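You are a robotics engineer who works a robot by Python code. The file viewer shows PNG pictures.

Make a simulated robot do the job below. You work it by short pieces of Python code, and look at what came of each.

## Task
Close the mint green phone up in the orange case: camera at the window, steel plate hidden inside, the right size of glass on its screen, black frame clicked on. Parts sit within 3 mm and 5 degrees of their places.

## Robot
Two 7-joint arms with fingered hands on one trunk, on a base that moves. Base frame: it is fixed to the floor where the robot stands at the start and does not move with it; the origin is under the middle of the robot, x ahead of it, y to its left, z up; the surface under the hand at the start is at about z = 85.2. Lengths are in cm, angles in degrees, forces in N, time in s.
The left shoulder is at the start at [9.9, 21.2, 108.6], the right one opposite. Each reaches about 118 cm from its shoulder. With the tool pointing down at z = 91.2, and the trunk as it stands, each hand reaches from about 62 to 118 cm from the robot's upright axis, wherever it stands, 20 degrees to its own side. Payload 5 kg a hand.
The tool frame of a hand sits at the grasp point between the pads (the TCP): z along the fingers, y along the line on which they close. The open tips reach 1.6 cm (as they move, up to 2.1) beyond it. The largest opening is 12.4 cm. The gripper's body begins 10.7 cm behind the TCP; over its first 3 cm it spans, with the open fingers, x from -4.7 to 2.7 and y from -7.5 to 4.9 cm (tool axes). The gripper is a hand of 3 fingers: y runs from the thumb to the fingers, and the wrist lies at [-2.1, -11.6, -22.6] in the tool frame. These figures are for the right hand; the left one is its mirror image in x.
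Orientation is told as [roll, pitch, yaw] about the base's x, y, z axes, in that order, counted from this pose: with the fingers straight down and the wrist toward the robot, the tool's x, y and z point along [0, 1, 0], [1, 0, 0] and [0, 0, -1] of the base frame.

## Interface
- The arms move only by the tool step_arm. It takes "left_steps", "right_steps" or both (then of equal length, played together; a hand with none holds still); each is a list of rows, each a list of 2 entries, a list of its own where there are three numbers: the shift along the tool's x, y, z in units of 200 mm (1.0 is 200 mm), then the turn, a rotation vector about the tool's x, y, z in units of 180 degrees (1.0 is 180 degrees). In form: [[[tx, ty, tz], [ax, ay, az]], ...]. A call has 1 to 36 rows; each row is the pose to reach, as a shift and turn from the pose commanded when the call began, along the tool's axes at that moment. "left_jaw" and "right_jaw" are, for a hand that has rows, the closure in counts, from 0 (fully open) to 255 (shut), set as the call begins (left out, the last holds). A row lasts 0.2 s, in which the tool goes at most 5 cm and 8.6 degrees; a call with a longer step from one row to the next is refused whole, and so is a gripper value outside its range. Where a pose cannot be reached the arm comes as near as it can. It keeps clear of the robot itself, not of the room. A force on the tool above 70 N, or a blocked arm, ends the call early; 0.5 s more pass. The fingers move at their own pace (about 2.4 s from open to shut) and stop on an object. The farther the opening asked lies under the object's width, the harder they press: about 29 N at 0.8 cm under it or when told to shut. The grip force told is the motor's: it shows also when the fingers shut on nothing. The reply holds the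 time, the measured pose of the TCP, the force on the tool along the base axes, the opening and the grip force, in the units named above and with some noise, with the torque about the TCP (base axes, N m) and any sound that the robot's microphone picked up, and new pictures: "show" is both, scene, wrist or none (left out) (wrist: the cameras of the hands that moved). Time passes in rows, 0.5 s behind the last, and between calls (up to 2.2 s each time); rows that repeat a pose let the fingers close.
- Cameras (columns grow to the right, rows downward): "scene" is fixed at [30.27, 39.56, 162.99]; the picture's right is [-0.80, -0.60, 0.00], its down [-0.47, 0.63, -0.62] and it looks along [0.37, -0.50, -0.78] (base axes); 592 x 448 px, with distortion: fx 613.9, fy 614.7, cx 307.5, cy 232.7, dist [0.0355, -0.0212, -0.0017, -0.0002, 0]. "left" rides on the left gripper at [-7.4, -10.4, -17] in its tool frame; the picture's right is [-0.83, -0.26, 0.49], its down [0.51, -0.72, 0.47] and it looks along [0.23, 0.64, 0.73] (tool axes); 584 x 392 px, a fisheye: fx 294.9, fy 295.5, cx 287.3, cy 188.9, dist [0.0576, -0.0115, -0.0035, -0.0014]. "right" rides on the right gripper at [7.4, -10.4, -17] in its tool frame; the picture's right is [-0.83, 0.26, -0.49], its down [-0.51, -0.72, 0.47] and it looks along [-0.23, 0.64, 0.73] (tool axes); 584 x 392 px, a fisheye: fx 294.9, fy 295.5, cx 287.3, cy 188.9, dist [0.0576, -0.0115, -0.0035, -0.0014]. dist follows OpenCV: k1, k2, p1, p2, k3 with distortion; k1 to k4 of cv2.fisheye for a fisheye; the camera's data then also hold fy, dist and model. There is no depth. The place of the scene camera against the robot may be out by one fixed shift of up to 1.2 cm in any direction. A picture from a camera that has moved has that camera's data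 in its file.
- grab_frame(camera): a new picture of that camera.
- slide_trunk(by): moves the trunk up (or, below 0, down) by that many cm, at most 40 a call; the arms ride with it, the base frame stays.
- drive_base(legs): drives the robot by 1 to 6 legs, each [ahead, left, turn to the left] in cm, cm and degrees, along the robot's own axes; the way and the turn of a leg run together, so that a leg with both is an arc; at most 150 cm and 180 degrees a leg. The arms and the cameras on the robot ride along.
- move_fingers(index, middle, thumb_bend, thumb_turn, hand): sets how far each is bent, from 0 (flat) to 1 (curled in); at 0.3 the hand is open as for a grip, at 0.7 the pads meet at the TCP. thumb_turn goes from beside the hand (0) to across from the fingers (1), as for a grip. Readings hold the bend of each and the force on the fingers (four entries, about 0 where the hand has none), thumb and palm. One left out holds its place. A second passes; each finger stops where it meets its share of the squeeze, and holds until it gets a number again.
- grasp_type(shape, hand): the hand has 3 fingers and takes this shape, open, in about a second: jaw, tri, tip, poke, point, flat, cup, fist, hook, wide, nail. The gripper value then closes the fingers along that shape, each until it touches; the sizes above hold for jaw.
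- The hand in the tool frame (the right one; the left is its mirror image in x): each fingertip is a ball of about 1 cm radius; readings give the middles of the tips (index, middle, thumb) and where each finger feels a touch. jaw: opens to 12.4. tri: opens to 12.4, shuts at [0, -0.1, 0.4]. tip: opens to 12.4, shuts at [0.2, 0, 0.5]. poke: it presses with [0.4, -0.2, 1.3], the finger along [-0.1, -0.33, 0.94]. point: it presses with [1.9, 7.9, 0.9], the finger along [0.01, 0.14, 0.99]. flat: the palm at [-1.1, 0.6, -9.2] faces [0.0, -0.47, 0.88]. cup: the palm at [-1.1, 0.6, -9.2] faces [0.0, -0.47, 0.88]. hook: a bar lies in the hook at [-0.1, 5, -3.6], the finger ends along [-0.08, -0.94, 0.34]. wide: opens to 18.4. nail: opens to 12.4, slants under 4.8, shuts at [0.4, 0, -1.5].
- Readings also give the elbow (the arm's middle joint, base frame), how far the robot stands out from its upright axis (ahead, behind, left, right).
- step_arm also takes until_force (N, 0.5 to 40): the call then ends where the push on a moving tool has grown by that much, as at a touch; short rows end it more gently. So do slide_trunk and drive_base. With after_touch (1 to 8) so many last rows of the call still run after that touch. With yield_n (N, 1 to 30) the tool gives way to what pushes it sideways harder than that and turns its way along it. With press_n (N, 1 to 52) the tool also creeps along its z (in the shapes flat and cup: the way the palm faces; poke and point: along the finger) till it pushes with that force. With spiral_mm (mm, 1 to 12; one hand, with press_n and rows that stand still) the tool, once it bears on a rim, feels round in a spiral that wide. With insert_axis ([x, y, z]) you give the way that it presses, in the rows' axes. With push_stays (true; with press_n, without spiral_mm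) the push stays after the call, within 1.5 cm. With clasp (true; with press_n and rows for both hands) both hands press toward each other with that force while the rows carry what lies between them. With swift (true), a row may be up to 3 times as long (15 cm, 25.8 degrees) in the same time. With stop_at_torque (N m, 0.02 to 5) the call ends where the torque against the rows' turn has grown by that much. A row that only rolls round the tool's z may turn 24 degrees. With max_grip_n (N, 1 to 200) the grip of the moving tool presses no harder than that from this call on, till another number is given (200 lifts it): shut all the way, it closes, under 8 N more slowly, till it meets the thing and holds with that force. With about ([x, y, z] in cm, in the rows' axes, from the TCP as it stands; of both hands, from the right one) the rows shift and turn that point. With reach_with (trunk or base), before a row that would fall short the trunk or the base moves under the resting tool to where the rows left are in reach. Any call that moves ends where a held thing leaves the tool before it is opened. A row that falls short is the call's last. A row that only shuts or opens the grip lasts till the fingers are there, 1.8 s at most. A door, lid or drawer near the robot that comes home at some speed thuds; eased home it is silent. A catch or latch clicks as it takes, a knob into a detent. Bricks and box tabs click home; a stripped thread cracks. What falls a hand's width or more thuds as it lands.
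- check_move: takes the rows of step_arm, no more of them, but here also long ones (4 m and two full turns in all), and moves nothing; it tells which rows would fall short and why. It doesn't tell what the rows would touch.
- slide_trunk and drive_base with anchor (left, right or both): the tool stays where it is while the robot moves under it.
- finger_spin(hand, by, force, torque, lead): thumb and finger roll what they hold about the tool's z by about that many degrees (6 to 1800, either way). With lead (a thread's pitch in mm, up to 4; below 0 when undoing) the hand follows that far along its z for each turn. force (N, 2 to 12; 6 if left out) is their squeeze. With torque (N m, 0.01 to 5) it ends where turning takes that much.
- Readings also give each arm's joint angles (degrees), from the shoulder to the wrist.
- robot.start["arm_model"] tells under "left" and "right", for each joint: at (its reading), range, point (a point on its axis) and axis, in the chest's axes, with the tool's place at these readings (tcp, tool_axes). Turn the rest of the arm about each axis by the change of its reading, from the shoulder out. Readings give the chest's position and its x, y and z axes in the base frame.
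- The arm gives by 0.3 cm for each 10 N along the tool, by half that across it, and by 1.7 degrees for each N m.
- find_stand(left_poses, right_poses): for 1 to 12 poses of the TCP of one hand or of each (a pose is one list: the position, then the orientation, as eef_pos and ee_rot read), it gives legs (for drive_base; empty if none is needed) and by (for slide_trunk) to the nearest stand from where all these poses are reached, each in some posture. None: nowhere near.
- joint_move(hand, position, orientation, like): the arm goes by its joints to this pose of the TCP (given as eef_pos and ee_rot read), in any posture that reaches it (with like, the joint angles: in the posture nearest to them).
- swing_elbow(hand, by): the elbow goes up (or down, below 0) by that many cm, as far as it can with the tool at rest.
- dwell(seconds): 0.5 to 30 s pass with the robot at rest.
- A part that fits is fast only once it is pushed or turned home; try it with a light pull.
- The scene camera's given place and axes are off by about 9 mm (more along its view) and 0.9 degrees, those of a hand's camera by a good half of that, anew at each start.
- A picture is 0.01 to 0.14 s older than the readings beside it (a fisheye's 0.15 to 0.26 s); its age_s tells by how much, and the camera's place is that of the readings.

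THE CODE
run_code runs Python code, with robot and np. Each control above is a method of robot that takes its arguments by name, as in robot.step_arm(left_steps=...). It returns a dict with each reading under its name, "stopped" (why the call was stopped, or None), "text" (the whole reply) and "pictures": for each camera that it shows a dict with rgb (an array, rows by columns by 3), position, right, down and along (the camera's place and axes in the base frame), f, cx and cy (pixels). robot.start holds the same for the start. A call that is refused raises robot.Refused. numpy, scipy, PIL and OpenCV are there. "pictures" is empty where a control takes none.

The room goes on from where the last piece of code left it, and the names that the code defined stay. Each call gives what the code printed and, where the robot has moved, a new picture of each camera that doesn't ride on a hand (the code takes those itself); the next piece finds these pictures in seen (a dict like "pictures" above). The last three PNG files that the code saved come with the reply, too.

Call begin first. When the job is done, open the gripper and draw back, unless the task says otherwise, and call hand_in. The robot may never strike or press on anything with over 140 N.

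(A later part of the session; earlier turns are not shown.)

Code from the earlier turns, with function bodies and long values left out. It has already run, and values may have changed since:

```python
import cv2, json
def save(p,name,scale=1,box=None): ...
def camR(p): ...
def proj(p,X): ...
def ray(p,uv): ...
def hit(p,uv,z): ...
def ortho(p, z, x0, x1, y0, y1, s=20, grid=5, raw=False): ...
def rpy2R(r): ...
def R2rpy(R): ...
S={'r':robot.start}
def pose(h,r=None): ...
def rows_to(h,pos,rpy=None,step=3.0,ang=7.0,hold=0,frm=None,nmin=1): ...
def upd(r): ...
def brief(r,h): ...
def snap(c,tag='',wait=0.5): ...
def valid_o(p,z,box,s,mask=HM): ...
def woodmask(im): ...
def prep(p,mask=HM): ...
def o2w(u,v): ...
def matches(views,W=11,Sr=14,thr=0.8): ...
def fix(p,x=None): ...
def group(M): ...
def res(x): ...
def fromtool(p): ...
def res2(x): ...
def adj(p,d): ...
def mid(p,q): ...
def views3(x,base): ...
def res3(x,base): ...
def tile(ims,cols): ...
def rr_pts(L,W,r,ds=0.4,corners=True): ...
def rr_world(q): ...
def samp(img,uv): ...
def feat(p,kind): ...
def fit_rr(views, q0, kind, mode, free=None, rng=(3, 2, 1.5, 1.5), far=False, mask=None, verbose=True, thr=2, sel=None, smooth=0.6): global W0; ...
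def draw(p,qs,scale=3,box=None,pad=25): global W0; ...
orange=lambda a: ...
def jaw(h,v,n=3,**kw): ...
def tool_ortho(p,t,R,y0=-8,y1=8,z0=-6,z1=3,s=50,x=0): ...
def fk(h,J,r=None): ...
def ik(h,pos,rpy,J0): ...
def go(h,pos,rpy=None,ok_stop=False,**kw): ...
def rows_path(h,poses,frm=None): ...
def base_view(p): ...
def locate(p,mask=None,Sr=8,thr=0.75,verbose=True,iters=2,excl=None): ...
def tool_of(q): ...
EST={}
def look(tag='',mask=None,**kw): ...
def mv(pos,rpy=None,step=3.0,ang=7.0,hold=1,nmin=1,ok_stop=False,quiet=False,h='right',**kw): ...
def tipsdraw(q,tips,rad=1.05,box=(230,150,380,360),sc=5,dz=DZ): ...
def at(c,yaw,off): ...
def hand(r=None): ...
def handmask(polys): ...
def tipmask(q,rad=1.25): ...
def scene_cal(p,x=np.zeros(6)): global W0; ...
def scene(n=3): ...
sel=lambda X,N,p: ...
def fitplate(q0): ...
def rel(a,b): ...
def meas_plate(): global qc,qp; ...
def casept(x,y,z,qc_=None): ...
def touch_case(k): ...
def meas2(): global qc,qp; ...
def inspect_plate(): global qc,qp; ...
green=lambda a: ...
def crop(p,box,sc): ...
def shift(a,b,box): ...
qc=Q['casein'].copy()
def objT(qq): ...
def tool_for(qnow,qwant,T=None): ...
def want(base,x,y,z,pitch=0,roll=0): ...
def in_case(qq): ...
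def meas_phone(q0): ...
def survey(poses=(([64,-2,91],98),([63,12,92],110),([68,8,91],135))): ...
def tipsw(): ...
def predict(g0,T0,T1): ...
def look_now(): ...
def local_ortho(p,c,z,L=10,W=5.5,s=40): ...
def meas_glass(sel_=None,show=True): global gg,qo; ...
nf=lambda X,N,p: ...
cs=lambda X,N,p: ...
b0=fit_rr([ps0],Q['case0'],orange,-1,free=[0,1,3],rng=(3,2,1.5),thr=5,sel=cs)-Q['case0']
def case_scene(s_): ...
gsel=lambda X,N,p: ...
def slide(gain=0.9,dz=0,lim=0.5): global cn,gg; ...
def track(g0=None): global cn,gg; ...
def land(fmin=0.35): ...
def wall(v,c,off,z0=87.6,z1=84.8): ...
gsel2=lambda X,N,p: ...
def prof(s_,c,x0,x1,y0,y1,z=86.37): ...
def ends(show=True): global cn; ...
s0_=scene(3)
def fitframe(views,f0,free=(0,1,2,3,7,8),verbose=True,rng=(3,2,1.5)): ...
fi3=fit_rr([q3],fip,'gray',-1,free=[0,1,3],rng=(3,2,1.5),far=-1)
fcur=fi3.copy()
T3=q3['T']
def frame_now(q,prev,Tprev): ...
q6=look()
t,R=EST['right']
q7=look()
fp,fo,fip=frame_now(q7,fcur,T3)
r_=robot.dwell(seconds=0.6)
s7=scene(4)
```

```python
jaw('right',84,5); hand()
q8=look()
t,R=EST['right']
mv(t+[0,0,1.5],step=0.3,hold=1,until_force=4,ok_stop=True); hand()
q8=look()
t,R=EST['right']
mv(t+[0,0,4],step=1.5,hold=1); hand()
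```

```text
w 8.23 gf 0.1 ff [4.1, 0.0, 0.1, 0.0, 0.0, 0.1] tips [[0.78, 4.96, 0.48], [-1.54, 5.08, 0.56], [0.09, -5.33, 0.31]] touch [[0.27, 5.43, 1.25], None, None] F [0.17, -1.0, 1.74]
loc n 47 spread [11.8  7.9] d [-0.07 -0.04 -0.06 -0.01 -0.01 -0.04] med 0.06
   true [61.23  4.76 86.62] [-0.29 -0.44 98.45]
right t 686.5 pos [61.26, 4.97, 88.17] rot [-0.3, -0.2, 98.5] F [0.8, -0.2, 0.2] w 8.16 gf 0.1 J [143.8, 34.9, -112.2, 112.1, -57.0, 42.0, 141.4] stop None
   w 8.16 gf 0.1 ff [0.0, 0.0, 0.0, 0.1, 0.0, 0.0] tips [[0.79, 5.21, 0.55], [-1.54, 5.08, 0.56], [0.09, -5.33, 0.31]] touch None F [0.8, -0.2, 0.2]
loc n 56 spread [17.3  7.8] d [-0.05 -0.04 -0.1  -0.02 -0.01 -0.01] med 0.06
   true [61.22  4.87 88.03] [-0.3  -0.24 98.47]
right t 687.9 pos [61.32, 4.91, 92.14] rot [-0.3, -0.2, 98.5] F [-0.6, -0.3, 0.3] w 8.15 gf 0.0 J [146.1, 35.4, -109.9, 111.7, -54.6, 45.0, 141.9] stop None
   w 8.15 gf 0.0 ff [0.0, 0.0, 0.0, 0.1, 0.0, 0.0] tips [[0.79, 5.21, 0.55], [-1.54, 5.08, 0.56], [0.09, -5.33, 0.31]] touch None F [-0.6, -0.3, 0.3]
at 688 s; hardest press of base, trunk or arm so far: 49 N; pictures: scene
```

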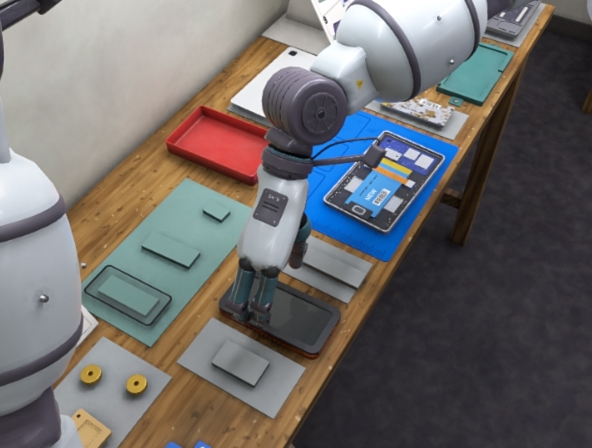

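```python
jaw('right',0,4)
POS=(([65,10,93],100),([68,8,91],135),([66,3,93],85),([64,-2,91],98),([64,18,91],98))
VA=survey(POS)
for v in VA: v['mask']=tipmask(v)
fA=fitframe(VA,np.array([61.4,4.8,86.55,7.3,16.71,8.4,1.37,0,0]),free=(0,1,2,3,7,8))
fA2=fitframe(VA,fA,free=(0,1,3,7,8))
tile([draw(v,[fA],3) for v in VA],3).save('f_survA.png')
tile([wall(v,fA,-4.2) for v in VA],1).save('f_wallA.png')
```

```text
loc n 115 spread [18.   4.7] d [-0.02 -0.06 -0.03 -0.07 -0.04  0.  ] med 0.05
   true [64.98  9.87 92.97] [-0.01 -0.12 99.7 ]
loc n 17 spread [ 9.2 10.1] d [ 0.03 -0.01 -0.09 -0.08 -0.05 -0.02] med 0.09
   true [68.11  8.   91.09] [  0.31  -0.   135.16]
loc n 166 spread [18.2 11.2] d [-0.07 -0.05 -0.03 -0.01 -0.01  0.03] med 0.06
   true [65.94  3.1  92.96] [-0.03  0.   84.84]
loc n 116 spread [17. 11.] d [-0.02  0.01 -0.07 -0.01 -0.01  0.02] med 0.06
   true [63.95 -2.11 90.96] [-0.36 -0.02 97.9 ]
loc n 90 spread [13.7  1.7] d [-0.01 -0.23 -0.03 -0.1  -0.01  0.04] med 0.06
   true [63.88 18.15 91.07] [-0.19  0.05 97.99]
[61.448  4.612 86.622  7.589 16.71   8.4    1.37   2.336  0.244] n 260 med 0.104
[61.449  4.612 86.622  7.586 16.71   8.4    1.37   2.308  0.26 ] n 260 med 0.104
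at 704 s; hardest press of base, trunk or arm so far: 49 N; pictures: scene, f_wallA.png
```

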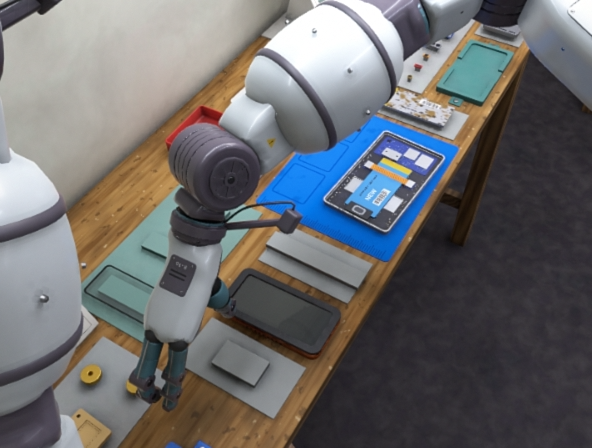

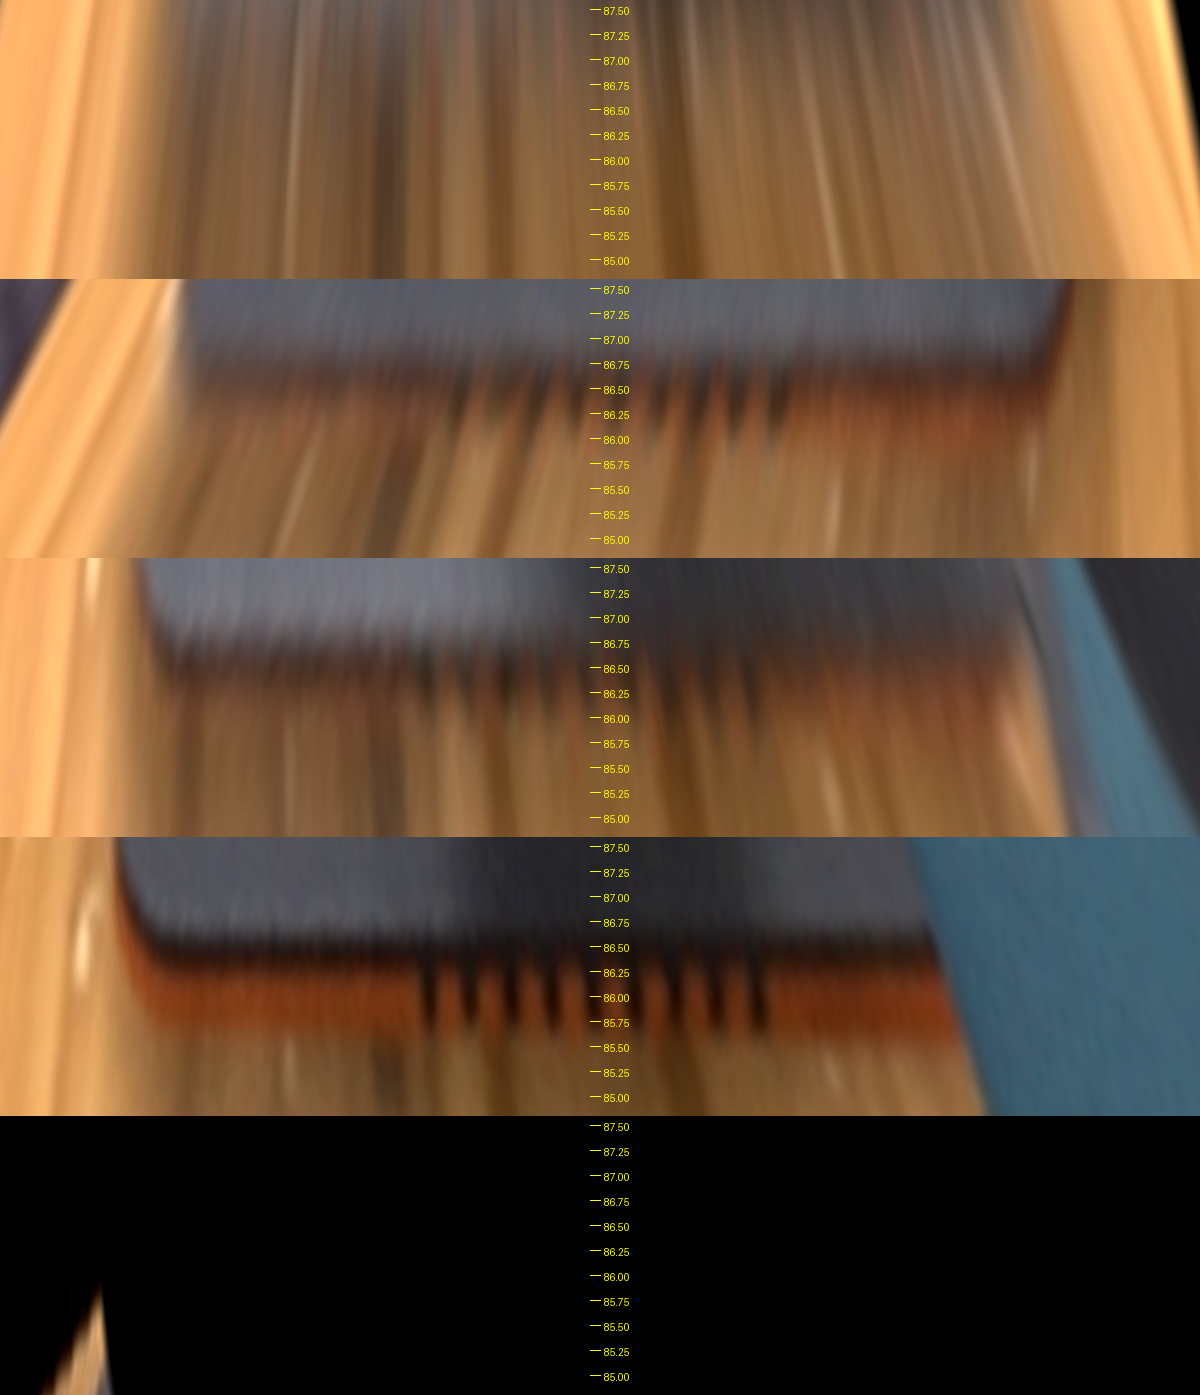

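```python
ims=[draw(v,[fA],3) for v in VA[:4]]
print([i.size for i in ims])
tile(ims,2).save('f_survA2.png')
sA=scene(6); crop(sA,(210,255,360,370),8).save('f_survA_s.png')
draw(VA[4],[fA],3).save('f_survA3.png')
```

```text
[(798, 642), (624, 732), (723, 552), (645, 582)]
at 704 s; hardest press of base, trunk or arm so far: 49 N; pictures: f_survA2.png, f_survA_s.png, f_survA3.png
```

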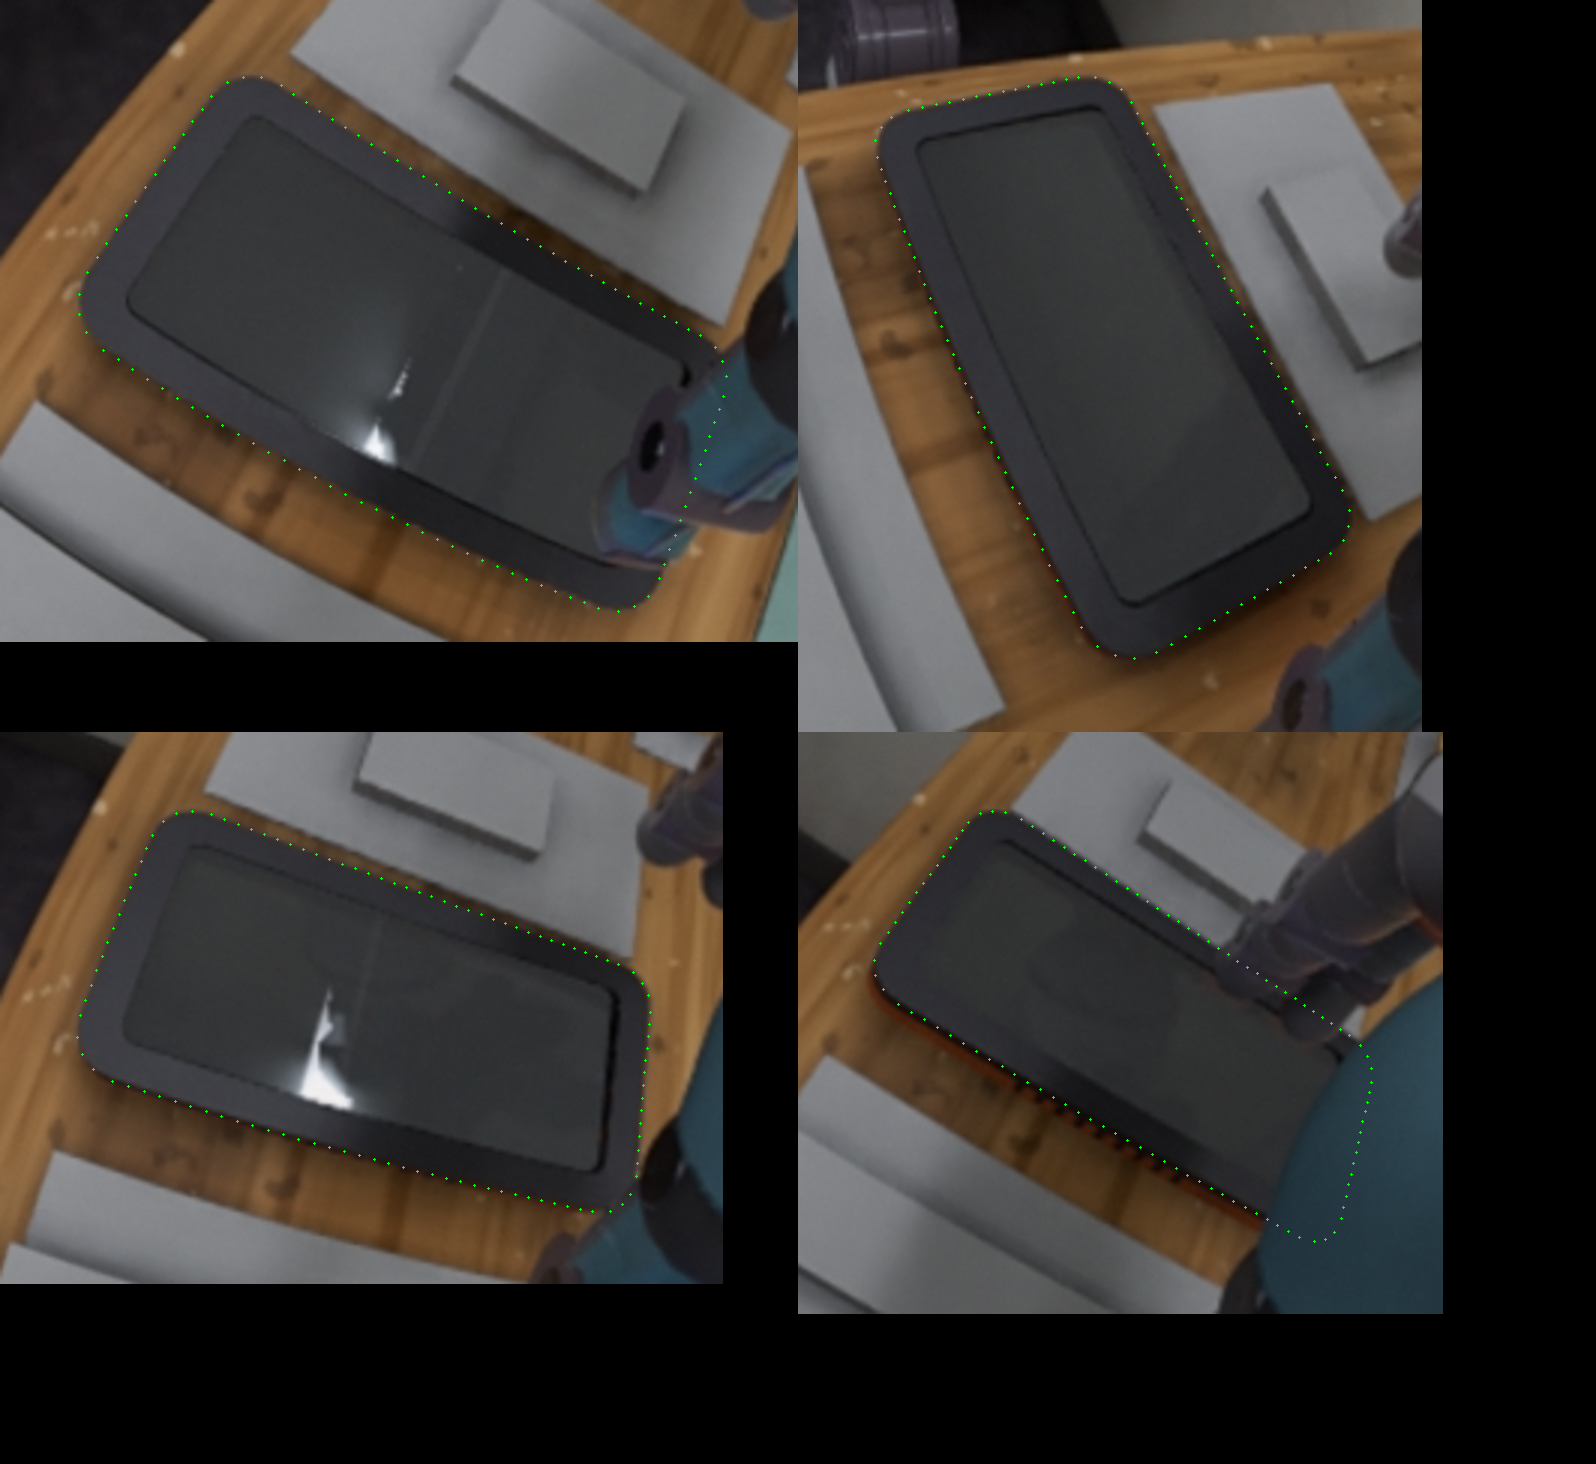

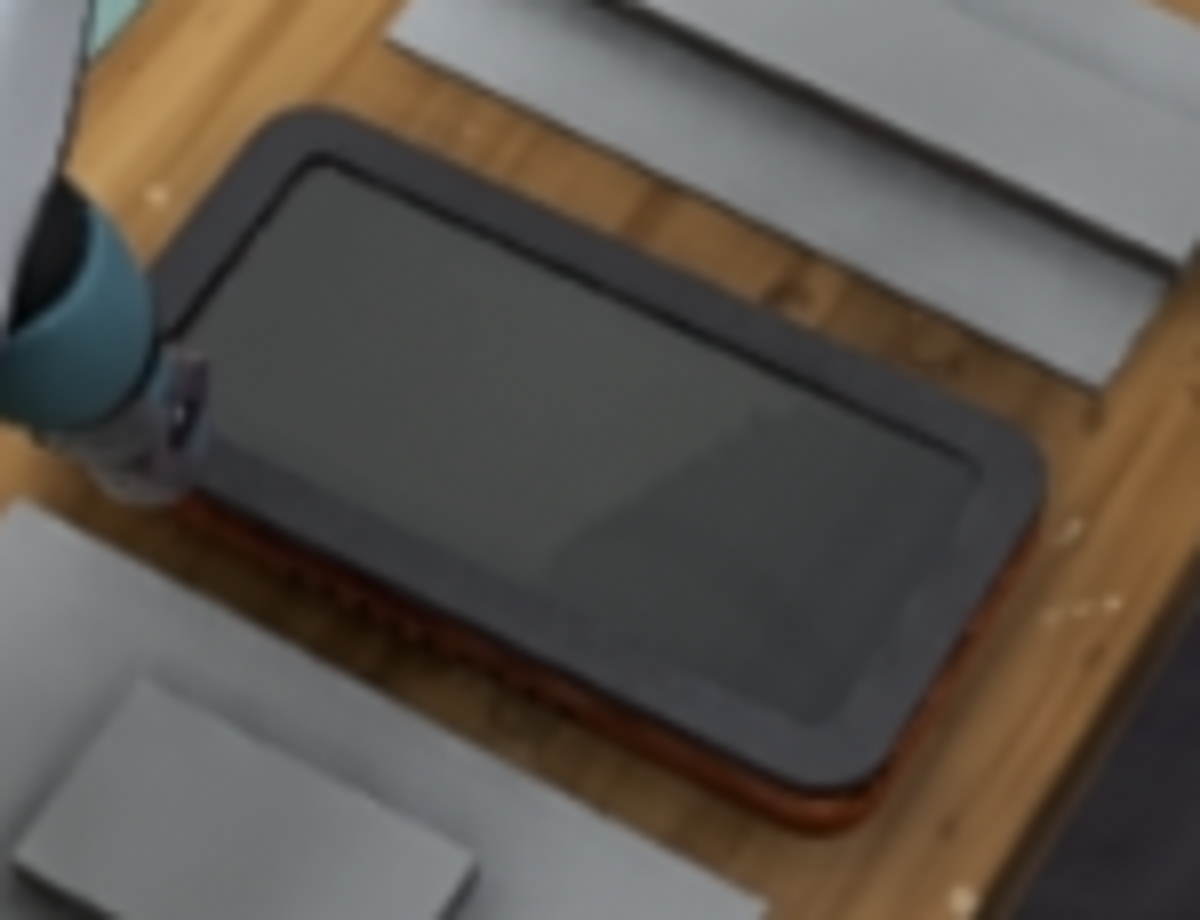

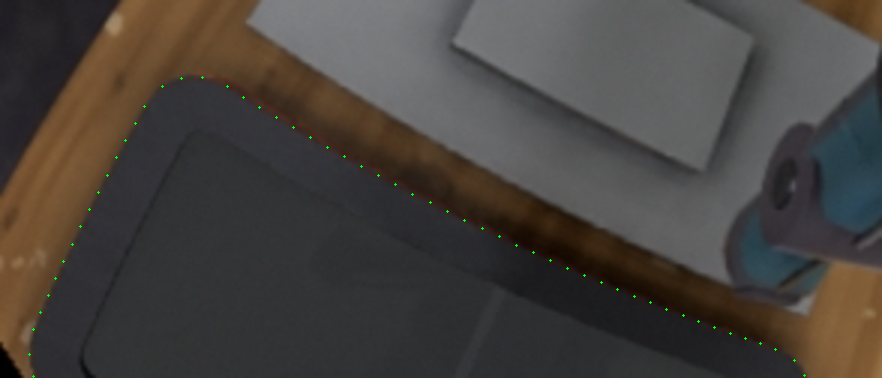

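```python
print('case before',case_scene(s0_).round(2)[:4],'touch',case_scene(s7).round(2)[:4],'now',case_scene(sA).round(2)[:4])
print('rel',rel(fA,qc).round(2))
# leave-one-out + inner opening
for i in range(5):
    f_=fitframe([v for k,v in enumerate(VA) if k!=i],fA,verbose=False,rng=(2,1.5)); print(i,f_[[0,1,2,3,7,8]].round(2))
fi=fA.copy(); fi[4:7]=fi3[4:7]
fiA=fit_rr(VA,fi,'gray',-1,free=[0,1,2,3,7,8],rng=(2,1.5),far=-1)
tile([crop(s0_,(255,320,345,365),10),crop(s7,(255,320,345,365),10),crop(sA,(255,320,345,365),10)],1).save('f_cmpA.png')
```

```text
case before [61.37  4.8  85.97  7.26] touch [61.37  4.79 85.97  7.05] now [61.37  4.86 85.97  7.96]
rel [ 0.03 -0.19  0.34]
0 [61.45  4.61 86.62  7.56  2.32  0.27]
1 [61.44  4.61 86.62  7.59  2.65  0.13]
2 [61.45  4.62 86.61  7.63  2.37  0.3 ]
3 [61.45  4.61 86.62  7.59  2.32  0.27]
4 [61.44  4.65 86.62  7.61  1.59  0.27]
[61.264  4.727 87.028  7.709 14.437  6.22   0.552 14.902  0.608] n 102 med 0.191
at 704 s; hardest press of base, trunk or arm so far: 49 N; pictures: f_cmpA.png
```

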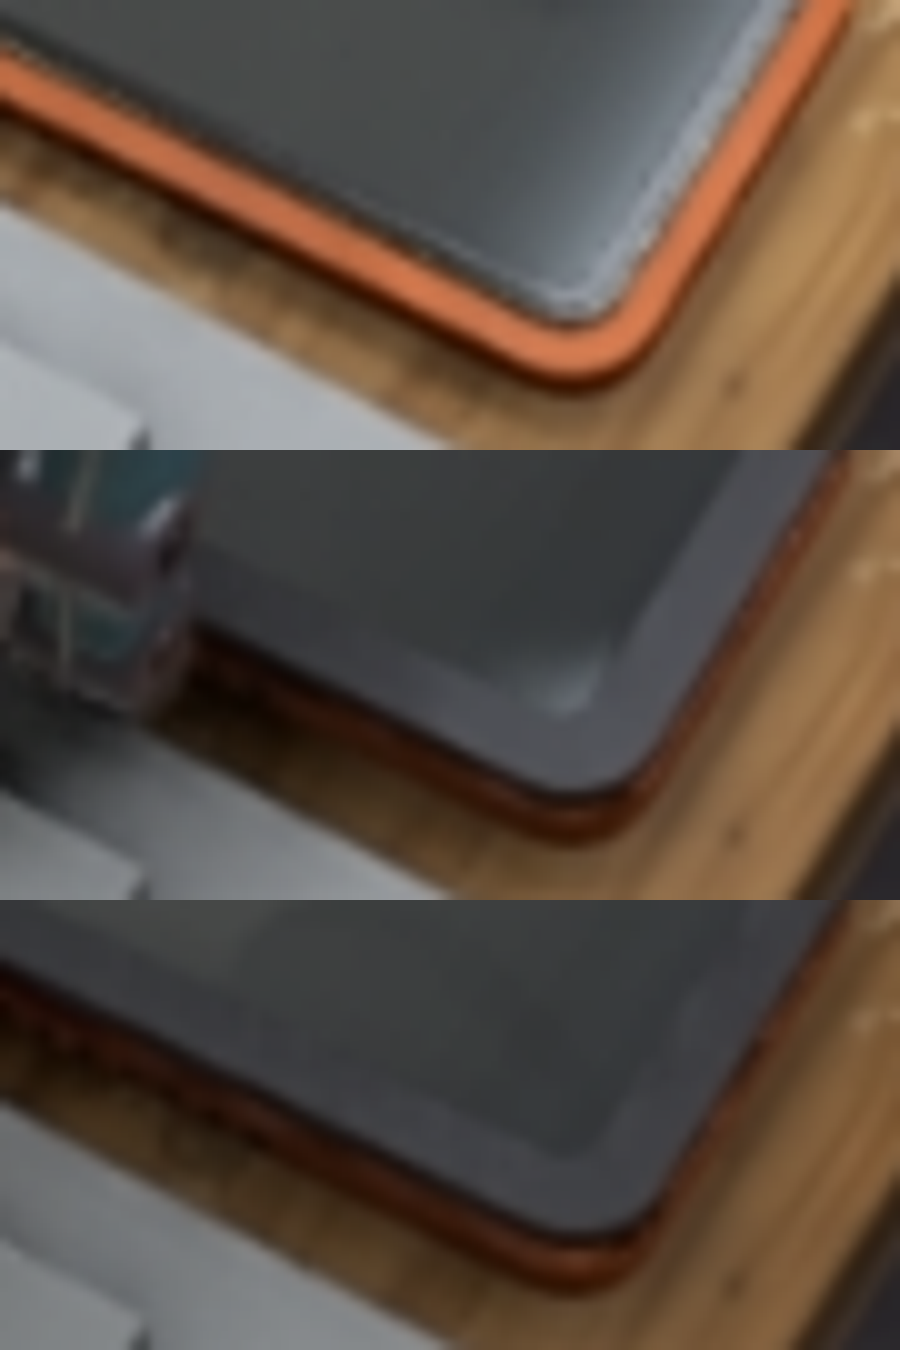

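```python
def edgeprof(p,c,side,xs,z,span=1.2,f=None):
    # profile across a long edge (side=+1 left, -1 right) at height z; returns offsets (cm, along case y) and mean values
    ys=np.linspace(-span,span,121); a=p['rgb'].astype(float); out=[]
    X=np.array([[casept(x,side*4.2+y,z,c) for y in ys] for x in xs]); uv=proj(p,X)
    return ys,np.stack([samp(a[...,k],uv).mean(0) for k in range(3)],-1)
import matplotlib; matplotlib.use('Agg'); import matplotlib.pyplot as plt
```

```text
Traceback (most recent call last):
  File "code113", line 6, in <module>
    import matplotlib; matplotlib.use('Agg'); import matplotlib.pyplot as plt
    ^^^^^^^^^^^^^^^^^
ModuleNotFoundError: No module named 'matplotlib'
at 704 s; hardest press of base, trunk or arm so far: 49 N; pictures: none, as the robot has not moved
```

```python
def show(ys,P,lab):
    print(lab,' '.join('%3d'%v for v in P[::10]))
cb=qc+b0
print('   y   ',' '.join('%3d'%round(v*10) for v in np.linspace(-1.2,1.2,121)[::10]))
for side,xs in ((1,np.linspace(-6.5,-3.5,15)),(-1,np.linspace(-6.5,-2.5,15))):
    for nm,s_ in (('touch',s7),('now  ',sA)):
        ys,P=edgeprof(s_,cb,side,xs,86.6)
        g=P[:,2]; rb=P[:,0]-P[:,2]
        show(ys,g,f'{side:+d}B {nm}'); show(ys,rb,f'{side:+d}RB{nm}')
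        d=np.gradient(cv2.GaussianBlur(g[None],(0,0),2)[0]); d2=np.gradient(cv2.GaussianBlur(rb[None],(0,0),2)[0])
        print('     edge B',ys[np.argmin(d*side)].round(2),' RB',ys[np.argmax(d2*side)].round(2), 'inner',ys[np.argmin(np.where(ys*side<-0.5,g,999))].round(2))
```

```text
y    -12 -10  -8  -6  -4  -2   0   2   4   6   8  10  12
+1B touch  74  75  75  75  57  17  11   9  11  18  20  24  29
+1RBtouch  -6  -6  -6  -5   0  15  32  38  35  32  34  37  38
     edge B -0.34  RB -0.18 inner -0.52
+1B now    68  68  69  61  27  15  12   6  14  26  29  32  36
+1RBnow    -5  -5  -4  -1   9  27  39  40  37  38  41  43  44
     edge B -0.48  RB -0.28 inner -0.52
-1B touch  38  39  39  42  50  59  64  66  66  59  31  48  61
-1RBtouch  38  39  38  34  23   7  -1  -4  -4  -3  -1   0   0
     edge B 0.96  RB -0.3 inner 0.84
-1B now    39  40  39  42  49  53  58  59  58  51  37  54  64
-1RBnow    45  46  46  42  30  12   0  -3  -3  -2  -1   0  -1
     edge B 0.96  RB -0.3 inner 0.8
at 704 s; hardest press of base, trunk or arm so far: 49 N; pictures: none, as the robot has not moved
```

```python
def sideview(views,c=None,z=86.6,sides=(1,-1),xr=((-6.5,-2),(2,6.5))):
    c=qc if c is None else c
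    for side in sides:
        for x0,x1 in xr:
            print('side',side,'x',x0,x1)
            print('   y       ',' '.join('%3d'%round(v*10) for v in np.linspace(-1.4,1.4,121)[::6]))
            for v in views:
                xs=np.linspace(x0,x1,25); X=np.array([casept(x,side*4.2,z,c) for x in xs]); uv=proj(v,X)
                ok=(uv[:,0]>5)&(uv[:,0]<578)&(uv[:,1]>5)&(uv[:,1]<386); ok&=samp(v['mask'].astype(float),uv)>250
                if ok.sum()<8: continue
                ys,P=edgeprof(v,c,side,xs[ok],z,span=1.4)
                cam=rel(np.r_[v['position'][:2],0,0],c); tn=(side*4.2-cam[1])/(v['position'][2]-z)
                g=np.sqrt(P.mean(1))*10
                print('  t%+.2f G  '%tn,' '.join('%3d'%u for u in P[::6,1])); print('         RB ',' '.join('%3d'%u for u in (P[::6,0]-P[::6,2])))
sideview(VA)
```

```text
side 1 x -6.5 -2
   y        -14 -13 -11 -10  -8  -7  -6  -4  -3  -1   0   1   3   4   6   7   8  10  11  13  14
  t+0.45 G    51  47  53  58  57  57  57  56  55  59  68  69  69  69  67  78 120 133 133 134 136
         RB   -1  -2  -4  -5  -5  -5  -5  -5   0  17  40  49  50  49  40  19   1  -4  -5  -5  -5
  t+0.68 G    50  46  42  44  44  44  44  44  43  49  64  69  67  78 111 131 134 134 135 136 137
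         RB   -2  -2  -3  -4  -5  -5  -5  -4   0  15  36  47  40  22   4  -3  -5  -5  -5  -5  -5
  t+0.65 G    49  45  43  48  49  48  48  48  47  51  62  66  64  65  96 125 129 128 129 129 130
         RB   -2  -3  -3  -4  -5  -5  -5  -4   0  12  32  44  40  24   6  -3  -5  -5  -5  -5  -5
  t+1.03 G    39  28  25  35  39  39  39  38  37  41  64  93 112 116 116 116 117 117 117 117 117
         RB   -1  -1  -2  -3  -4  -4  -4  -4  -4  -3  -3  -3  -4  -5  -5  -5  -5  -4  -4  -4  -5
  t+0.08 G    49  47  49  49  49  49  49  49  47  39  38  41  46  53  57  61  61  59  73 113 115
         RB   -2  -3  -4  -4  -4  -4  -4  -4   3  27  29  27  32  38  43  46  46  41  21   0  -3
side 1 x 2 6.5
   y        -14 -13 -11 -10  -8  -7  -6  -4  -3  -1   0   1   3   4   6   7   8  10  11  13  14
  t+0.45 G    50  48  33  29  29  29  29  29  29  30  34  35  35  37  61  91  98 100 100 100 100
         RB   -1  -2  -1  -1  -1  -1  -1  -1   0   8  23  32  32  24  10   1   0  -1  -1  -1  -1
  t+0.68 G    50  48  36  28  28  28  28  28  28  28  35  43  61  89 102 105 105 106 107 107 107
         RB   -1  -1  -2  -3  -3  -3  -3  -3  -2   3  14  18  10   1  -2  -3  -3  -3  -3  -2  -2
  t+0.65 G    46  43  33  29  31  31  31  31  30  31  35  39  52  82 102 106 107 108 109 110 110
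         RB   -2  -2  -2  -2  -2  -2  -2  -2   0   5  16  20  13   4  -1  -2  -2  -2  -2  -2  -2
  t+0.08 G    47  45  31  30  30  30  30  30  29  22  16  20  25  34  37  36  37  58  83  84  85
         RB   -2  -1  -1  -2  -2  -1  -1  -1   0  13  23  26  30  36  37  34  24   8   0  -2  -5
side -1 x -6.5 -2
   y        -14 -13 -11 -10  -8  -7  -6  -4  -3  -1   0   1   3   4   6   7   8  10  11  13  14
  t+0.08 G    70  71  70  70  68  65  57  51  48  52  58  59  58  59  59  59  52  45  56  57  57
         RB   54  54  53  52  51  49  44  40  34  13  -3  -5  -5  -5  -5  -5  -4  -3  -3  -3  -3
  t+0.28 G    67  67  66  64  60  55  52  49  40  43  51  50  50  50  50  50  44  45  49  49  49
         RB   51  51  51  49  46  43  41  40  29   6  -4  -5  -5  -5  -5  -5  -4  -3  -2  -2  -2
  t+0.29 G    68  68  66  62  58  52  48  44  32  51  64  63  64  64  64  63  58  66  72  71  71
         RB   48  48  47  44  42  40  37  36  24   2  -5  -6  -6  -6  -6  -6  -6  -5  -5  -5  -5
  t+0.63 G    50  47  45  43  37  30  27  17  17  38  43  42  42  42  42  42  44  47  48  48  49
         RB   41  40  38  38  44  52  47  27   7  -1  -4  -4  -4  -4  -4  -4  -3  -2  -2  -2  -2
side -1 x 2 6.5
   y        -14 -13 -11 -10  -8  -7  -6  -4  -3  -1   0   1   3   4   6   7   8  10  11  13  14
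  t+0.08 G    79  78  73  71  70  67  63  58  56  50  35  36  35  35  34  34  33  28  52  53  54
         RB   71  69  66  64  62  59  55  50  45  28   5  -2  -2  -2  -2  -2  -2  -1  -2  -3  -3
  t+0.28 G    78  76  74  72  68  62  57  53  39  33  50  51  51  51  50  50  48  39  49  49  50
         RB   62  61  59  57  53  48  45  46  43  17  -1  -4  -5  -5  -5  -5  -4  -3  -3  -3  -3
  t+0.29 G    68  67  64  62  59  56  53  47  35  28  30  30  30  30  30  29  29  41  52  52  52
         RB   62  60  58  56  53  51  48  46  37  15   1  -1  -1  -1  -1  -1  -1  -1  -2  -2  -2
  t+0.63 G    56  55  53  50  41  29  26  22  16  26  35  36  36  36  36  35  37  42  45  45  46
         RB   43  42  40  39  41  44  42  29  13   2  -2  -3  -3  -3  -3  -3  -3  -3  -2  -2  -2
at 704 s; hardest press of base, trunk or arm so far: 49 N; pictures: none, as the robot has not moved
```

```python
look_now()
mv([62,10,92],[0,0,98],quiet=True)
ey=np.array([-np.sin(np.radians(7.3)),np.cos(np.radians(7.3)),0])
P0=np.array([61.30,4.80,0])-0.40*ey
mv(P0+[0,0,90],[0,0,97.3],quiet=True)
jaw('right',84,6)
upd(robot.move_fingers(index=0.28,middle=0.28,hand='right')); hand()
q=look(); tipsw()
mv(P0+[0,0,88.2],[0,0,97.3],step=0.8); q=look(); tipsw()
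th=EST['right'][0]+EST['right'][1]@np.array(S['r']['right_fingertips'][2]); print('thumb in case',rel(np.r_[th,0],qc)[:2].round(2),th[2].round(2))
crop(q,(140,130,420,360),4).save('f_nudge0.png')
```

```text
loc n 90 spread [13.7  1.7] d [ 0.   -0.23 -0.03 -0.09 -0.01  0.05] med 0.06
   w 9.51 gf 0.0 ff [0.0, 0.1, 0.0, 0.0, 0.0, 0.1] tips [[0.79, 5.71, 0.57], [-1.61, 7.13, 0.39], [0.01, -5.38, 0.35]] touch None F [-0.06, 0.11, 0.0]
loc n 70 spread [18.8  8. ] d [-0.07 -0.1  -0.1  -0.08  0.    0.05] med 0.05
   true [61.53  4.43 90.01] [ 0.35  0.05 97.5 ]
   0 [59.93 10.28 89.42] None
   1 [62.1  11.99 89.63] None
   2 [62.22 -0.9  89.66] None
right t 711.6 pos [61.59, 4.43, 88.14] rot [0.0, -0.1, 97.5] F [-0.5, 0.5, 0.4] w 10.59 gf 0.0 J [143.3, 35.7, -111.5, 112.2, -57.9, 42.5, 142.6] stop None
loc n 59 spread [15.5  9.4] d [-0.06 -0.01 -0.06 -0.01  0.04 -0.02] med 0.06
   true [61.43  4.37 88.13] [-0.03 -0.18 97.47]
   0 [59.8  11.26 87.74] None
   1 [62.03 12.04 87.76] None
   2 [62.12 -0.97 87.76] None
thumb in case [-0.   -5.81] 87.76
at 712 s; hardest press of base, trunk or arm so far: 49 N; pictures: scene, f_nudge0.png
```

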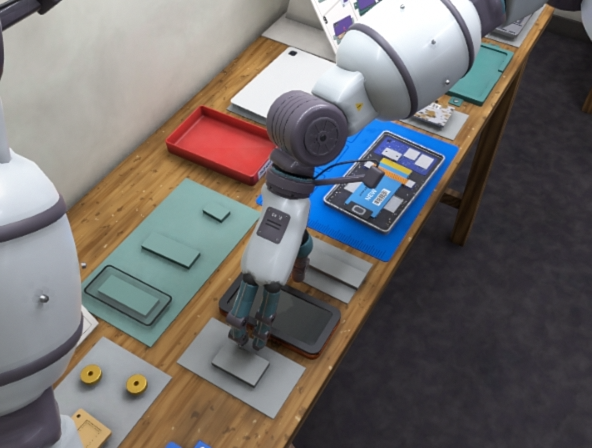

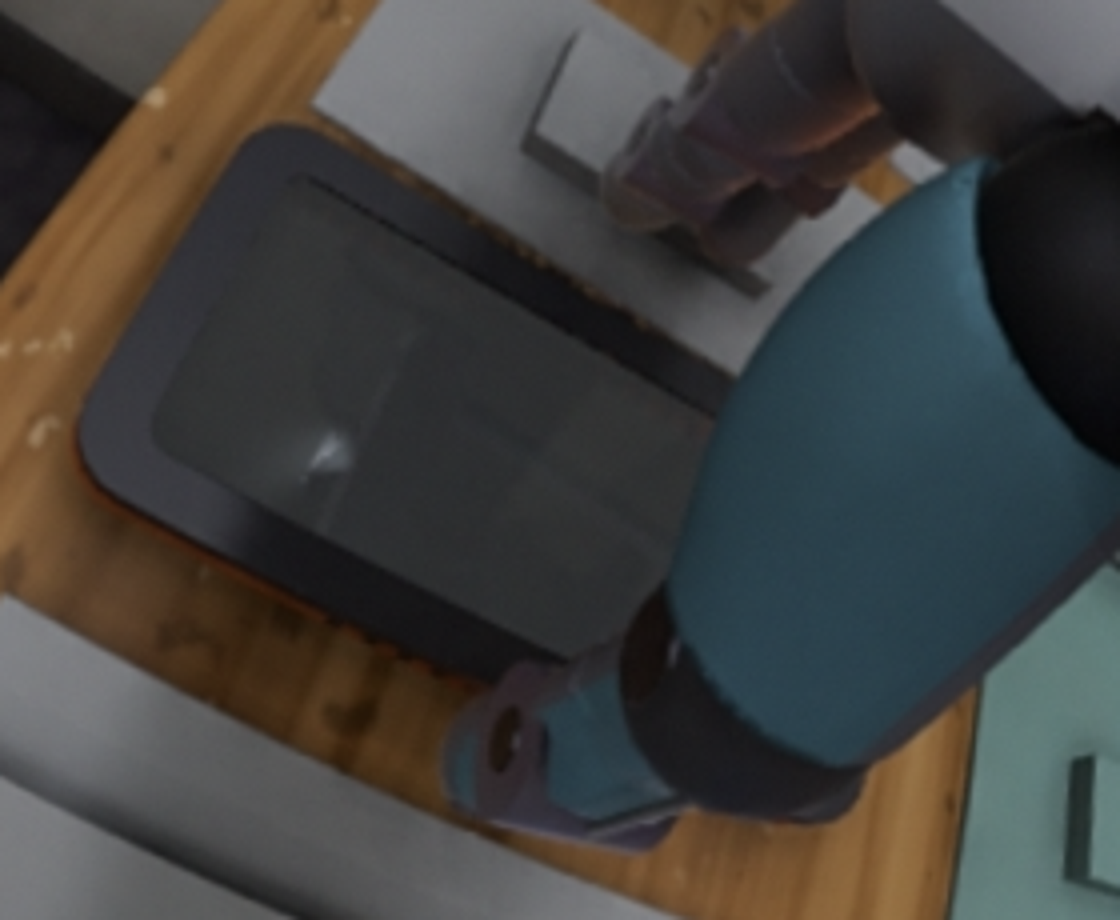

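```python
upd(robot.move_fingers(index=0.03,middle=0.03,hand='right')); upd(robot.dwell(seconds=2.0)); hand()
q=look(); tipsw()
def thumbc():
    th=EST['right'][0]+EST['right'][1]@np.array(S['r']['right_fingertips'][2]); return np.r_[rel(np.r_[th,0],qc)[:2],th[2]].round(2)
def edges1(v,x0=-6.5,x1=-3.0):
    out=[]
    for side in (1,-1):
        ys,P=edgeprof(v,qc,side,np.linspace(x0,x1,25),86.6,span=1.4)
        print('   %+d G '%side,' '.join('%3d'%u for u in P[::6,1])); print('      RB',' '.join('%3d'%u for u in (P[::6,0]-P[::6,2])))
assert min(S['r']['right_fingertips'][0][1],S['r']['right_fingertips'][1][1])>10
t,R=EST['right']
mv([t[0],t[1],86.85]+0.1*ey,[0,0,97.3],step=0.25,until_force=3,ok_stop=True); hand()
qn0=look(); print('thumb',thumbc()); edges1(qn0); sn0=scene(5)
crop(qn0,(140,130,420,360),4).save('f_nudge1.png')
```

```text
w 11.95 gf 0.1 ff [0.0, 0.0, 0.1, 0.1, 0.0, 0.0] tips [[1.27, 8.09, 0.02], [-1.54, 12.21, -1.5], [0.01, -5.38, 0.35]] touch None F [0.16, 0.12, -0.13]
loc n 59 spread [15.5  9.4] d [-0.07 -0.03 -0.05 -0.01  0.01 -0.01] med 0.06
   true [61.44  4.36 88.14] [-0.01 -0.17 97.48]
   0 [59.12 12.21 88.14] None
   1 [61.22 16.96 89.95] None
   2 [62.13 -0.98 87.77] None
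Traceback (most recent call last):
  File "code117", line 10, in <module>
    assert min(S['r']['right_fingertips'][0][1],S['r']['right_fingertips'][1][1])>10
           ^^^^^^^^^^^^^^^^^^^^^^^^^^^^^^^^^^^^^^^^^^^^^^^^^^^^^^^^^^^^^^^^^^^^^^^^^
AssertionError
at 716 s; hardest press of base, trunk or arm so far: 49 N; pictures: scene
```

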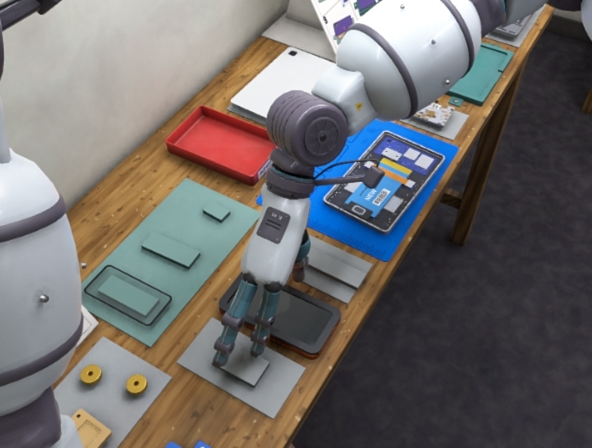

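```python
upd(robot.dwell(seconds=2.0)); hand(); print(S['r']['right_bend'])
upd(robot.move_fingers(index=0.0,hand='right')); hand(); print(S['r']['right_bend'])
upd(robot.dwell(seconds=2.0)); hand(); print(S['r']['right_bend'])
```

```text
w 11.97 gf 0.0 ff [0.0, 0.0, 0.0, 0.1, 0.1, 0.0] tips [[1.27, 8.09, 0.02], [-1.54, 12.63, -1.88], [0.01, -5.38, 0.35]] touch None F [-0.05, 0.02, -0.22]
[0.24, 0.03, 0.12, 1.0]
   w 12.63 gf 0.1 ff [0.1, 0.0, 0.0, 0.1, 0.0, 0.1] tips [[1.33, 8.75, -0.33], [-1.5, 12.72, -1.9], [0.01, -5.38, 0.35]] touch None F [0.02, 0.08, -0.04]
[0.21, 0.02, 0.12, 1.0]
   w 13.72 gf 0.1 ff [0.1, 0.0, 0.0, 0.1, 0.0, 0.0] tips [[1.4, 9.77, -0.97], [-1.5, 12.72, -1.9], [0.01, -5.38, 0.35]] touch None F [-0.01, 0.18, 0.09]
[0.14, 0.02, 0.09, 1.0]
at 721 s; hardest press of base, trunk or arm so far: 49 N; pictures: scene
```

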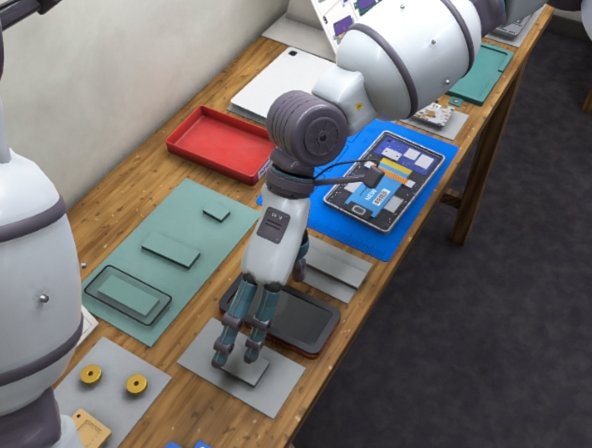

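```python
for k in range(6):
    upd(robot.move_fingers(index=0.0,hand='right')); upd(robot.dwell(seconds=1.5)); print(S['r']['right_bend'],S['r']['right_fingertips'])
    if S['r']['right_fingertips'][0][2]<-1.9: break
q=look(); tipsw()
assert max(S['r']['right_fingertips'][0][2],S['r']['right_fingertips'][1][2])<-1.5
t,R=EST['right']
mv(np.array([t[0],t[1],86.85])+0.1*ey,[0,0,97.3],step=0.25,until_force=3,ok_stop=True); hand()
qn0=look(); print('thumb',thumbc()); edges1(qn0); sn0=scene(5)
crop(qn0,(140,130,420,360),4).save('f_nudge1.png')
```

```text
[0.05, 0.02, 0.11, 1.0] [[1.4, 11.05, -2.04], [-1.5, 12.72, -1.9], [-0.09, -5.41, 0.39]]
loc n 58 spread [15.6  9.5] d [-0.06 -0.02 -0.06 -0.01  0.04 -0.02] med 0.06
   true [61.43  4.36 88.13] [-0.03 -0.18 97.47]
   0 [58.3  15.52 90.65] None
   1 [61.26 17.17 90.07] None
   2 [62.08 -0.84 87.66] None
right t 726.2 pos [61.37, 4.62, 86.98] rot [0.0, -0.2, 97.0] F [-0.1, 1.2, 0.8] w 16.46 gf 0.1 J [144.0, 35.2, -113.3, 112.5, -57.8, 40.7, 142.7] stop None
   w 16.46 gf 0.1 ff [0.0, 0.0, 0.0, 0.0, 0.1, 0.1] tips [[1.65, 12.18, -3.35], [-1.5, 12.72, -1.9], [0.02, -5.19, 0.4]] touch None F [-0.1, 1.2, 0.8]
loc n 54 spread [13.2  9.4] d [-0.02 -0.1  -0.02 -0.09  0.01 -0.06] med 0.06
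   true [61.34  4.42 86.96] [ 0.01 -0.15 96.97]
thumb [-0.14 -5.56 86.55]
   +1 G   45  35  24  32  33  33  33  33  33  32  37  45  66  94 101 102 103 104 104 104 105
      RB  -1  -1  -2  -3  -4  -4  -4  -4  -2   3  13  14   5  -2  -3  -3  -3  -3  -3  -3  -3
   -1 G   44  44  43  40  36  33  30  28  17  31  39  38  37  37  37  36  35  52  54  55  57
      RB  40  40  39  37  34  32  33  41  23   1  -3  -3  -3  -4  -3  -3  -3  -3  -4  -4  -4
at 727 s; hardest press of base, trunk or arm so far: 49 N; pictures: scene, f_nudge1.png
```

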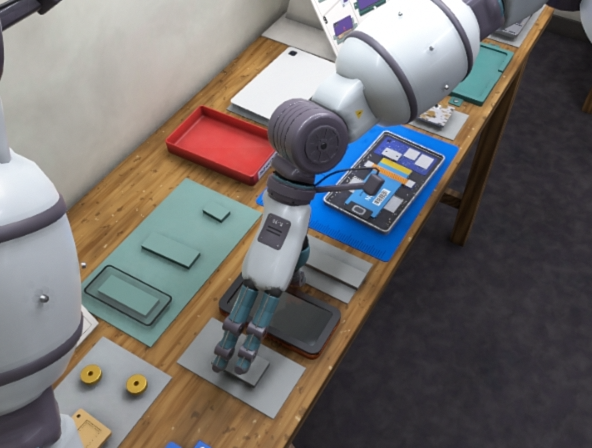

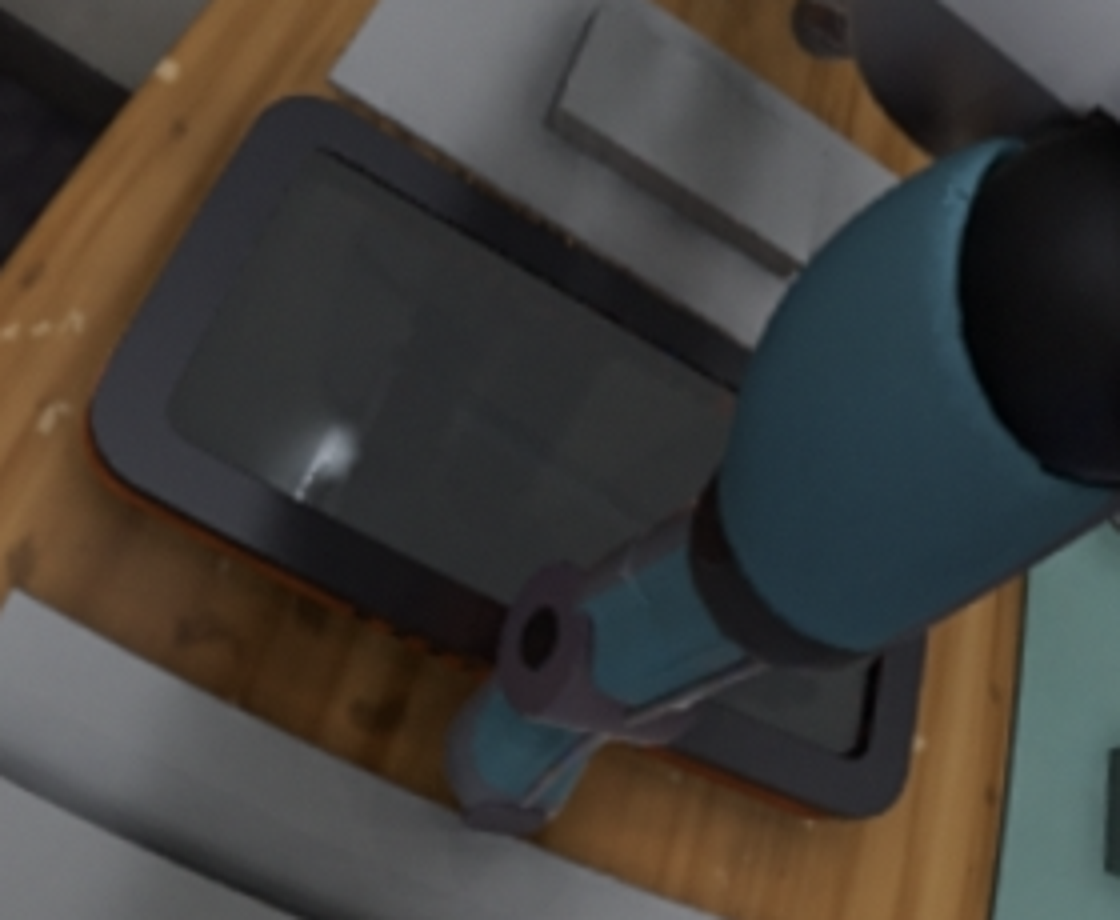

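```python
def edgepos(v,x0=-6.5,x1=-3.0):
    o=[]
    ys,P=edgeprof(v,qc,1,np.linspace(x0,x1,25),86.6,span=1.4); g=P[:,1]
    # inner dark line on the left side, outer edges by R-B
    m=(ys<-0.8); o.append(ys[m][np.argmin(g[m])])
    ys,P=edgeprof(v,qc,-1,np.linspace(x0,x1,25),86.6,span=1.4); g=cv2.GaussianBlur(P[:,1][None],(0,0),1)[0]; d=np.gradient(g)
    m=(ys>-0.5)&(ys<0.4); o.append(ys[m][np.argmax(d[m])]); m=(ys>0.7); o.append(ys[m][np.argmax(abs(d[m]))])
    return np.round(o,2)
print(edgepos(qn0))
upd(robot.dwell(seconds=1.0)); hand()
NV=[qn0]
def nud(d):
    t,R=EST['right']; mv(np.array([t[0],t[1],86.88])+d*ey,step=0.05,until_force=3,ok_stop=True,quiet=True,hold=2); hand()
    q=look(); NV.append(q); print('thumb',thumbc(),'edges',edgepos(q)); edges1(q); return q
q=nud(0.2)
crop(q,(140,130,420,360),4).save('f_nudge2.png')
```

```text
[-1.14 -0.16  0.91]
   w 16.32 gf 0.1 ff [0.0, 0.1, 0.1, 0.0, 0.0, 0.1] tips [[1.65, 12.1, -3.32], [-1.5, 12.72, -1.9], [0.02, -5.19, 0.4]] touch None F [0.08, -0.12, 0.01]
   w 16.52 gf 0.2 ff [0.0, 0.1, 0.0, 0.0, 0.1, 0.1] tips [[1.55, 12.34, -3.45], [-1.5, 12.72, -1.9], [0.02, -5.19, 0.4]] touch None F [0.08, 0.03, 0.18]
loc n 56 spread [15.4  9.6] d [ 0.02 -0.12 -0.06 -0.07 -0.01 -0.01] med 0.06
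   true [61.36  4.66 86.86] [ 0.01 -0.21 96.98]
thumb [-0.09 -5.32 86.45] edges [-1.14 -0.09  0.96]
   +1 G   50  34  14  32  39  38  38  38  38  37  36  45  78 108 112 112 114 115 115 116 116
      RB  -1   0  -1  -2  -3  -4  -4  -4  -4  -2   1   4   1  -3  -4  -4  -4  -4  -3  -3  -4
   -1 G   50  51  50  47  44  40  37  34  32  21  44  44  44  43  43  42  42  53  62  62  63
      RB  43  43  43  41  38  35  38  54  49  13  -2  -4  -4  -4  -4  -3  -4  -4  -4  -4  -4
at 730 s; hardest press of base, trunk or arm so far: 49 N; pictures: scene, f_nudge2.png
```

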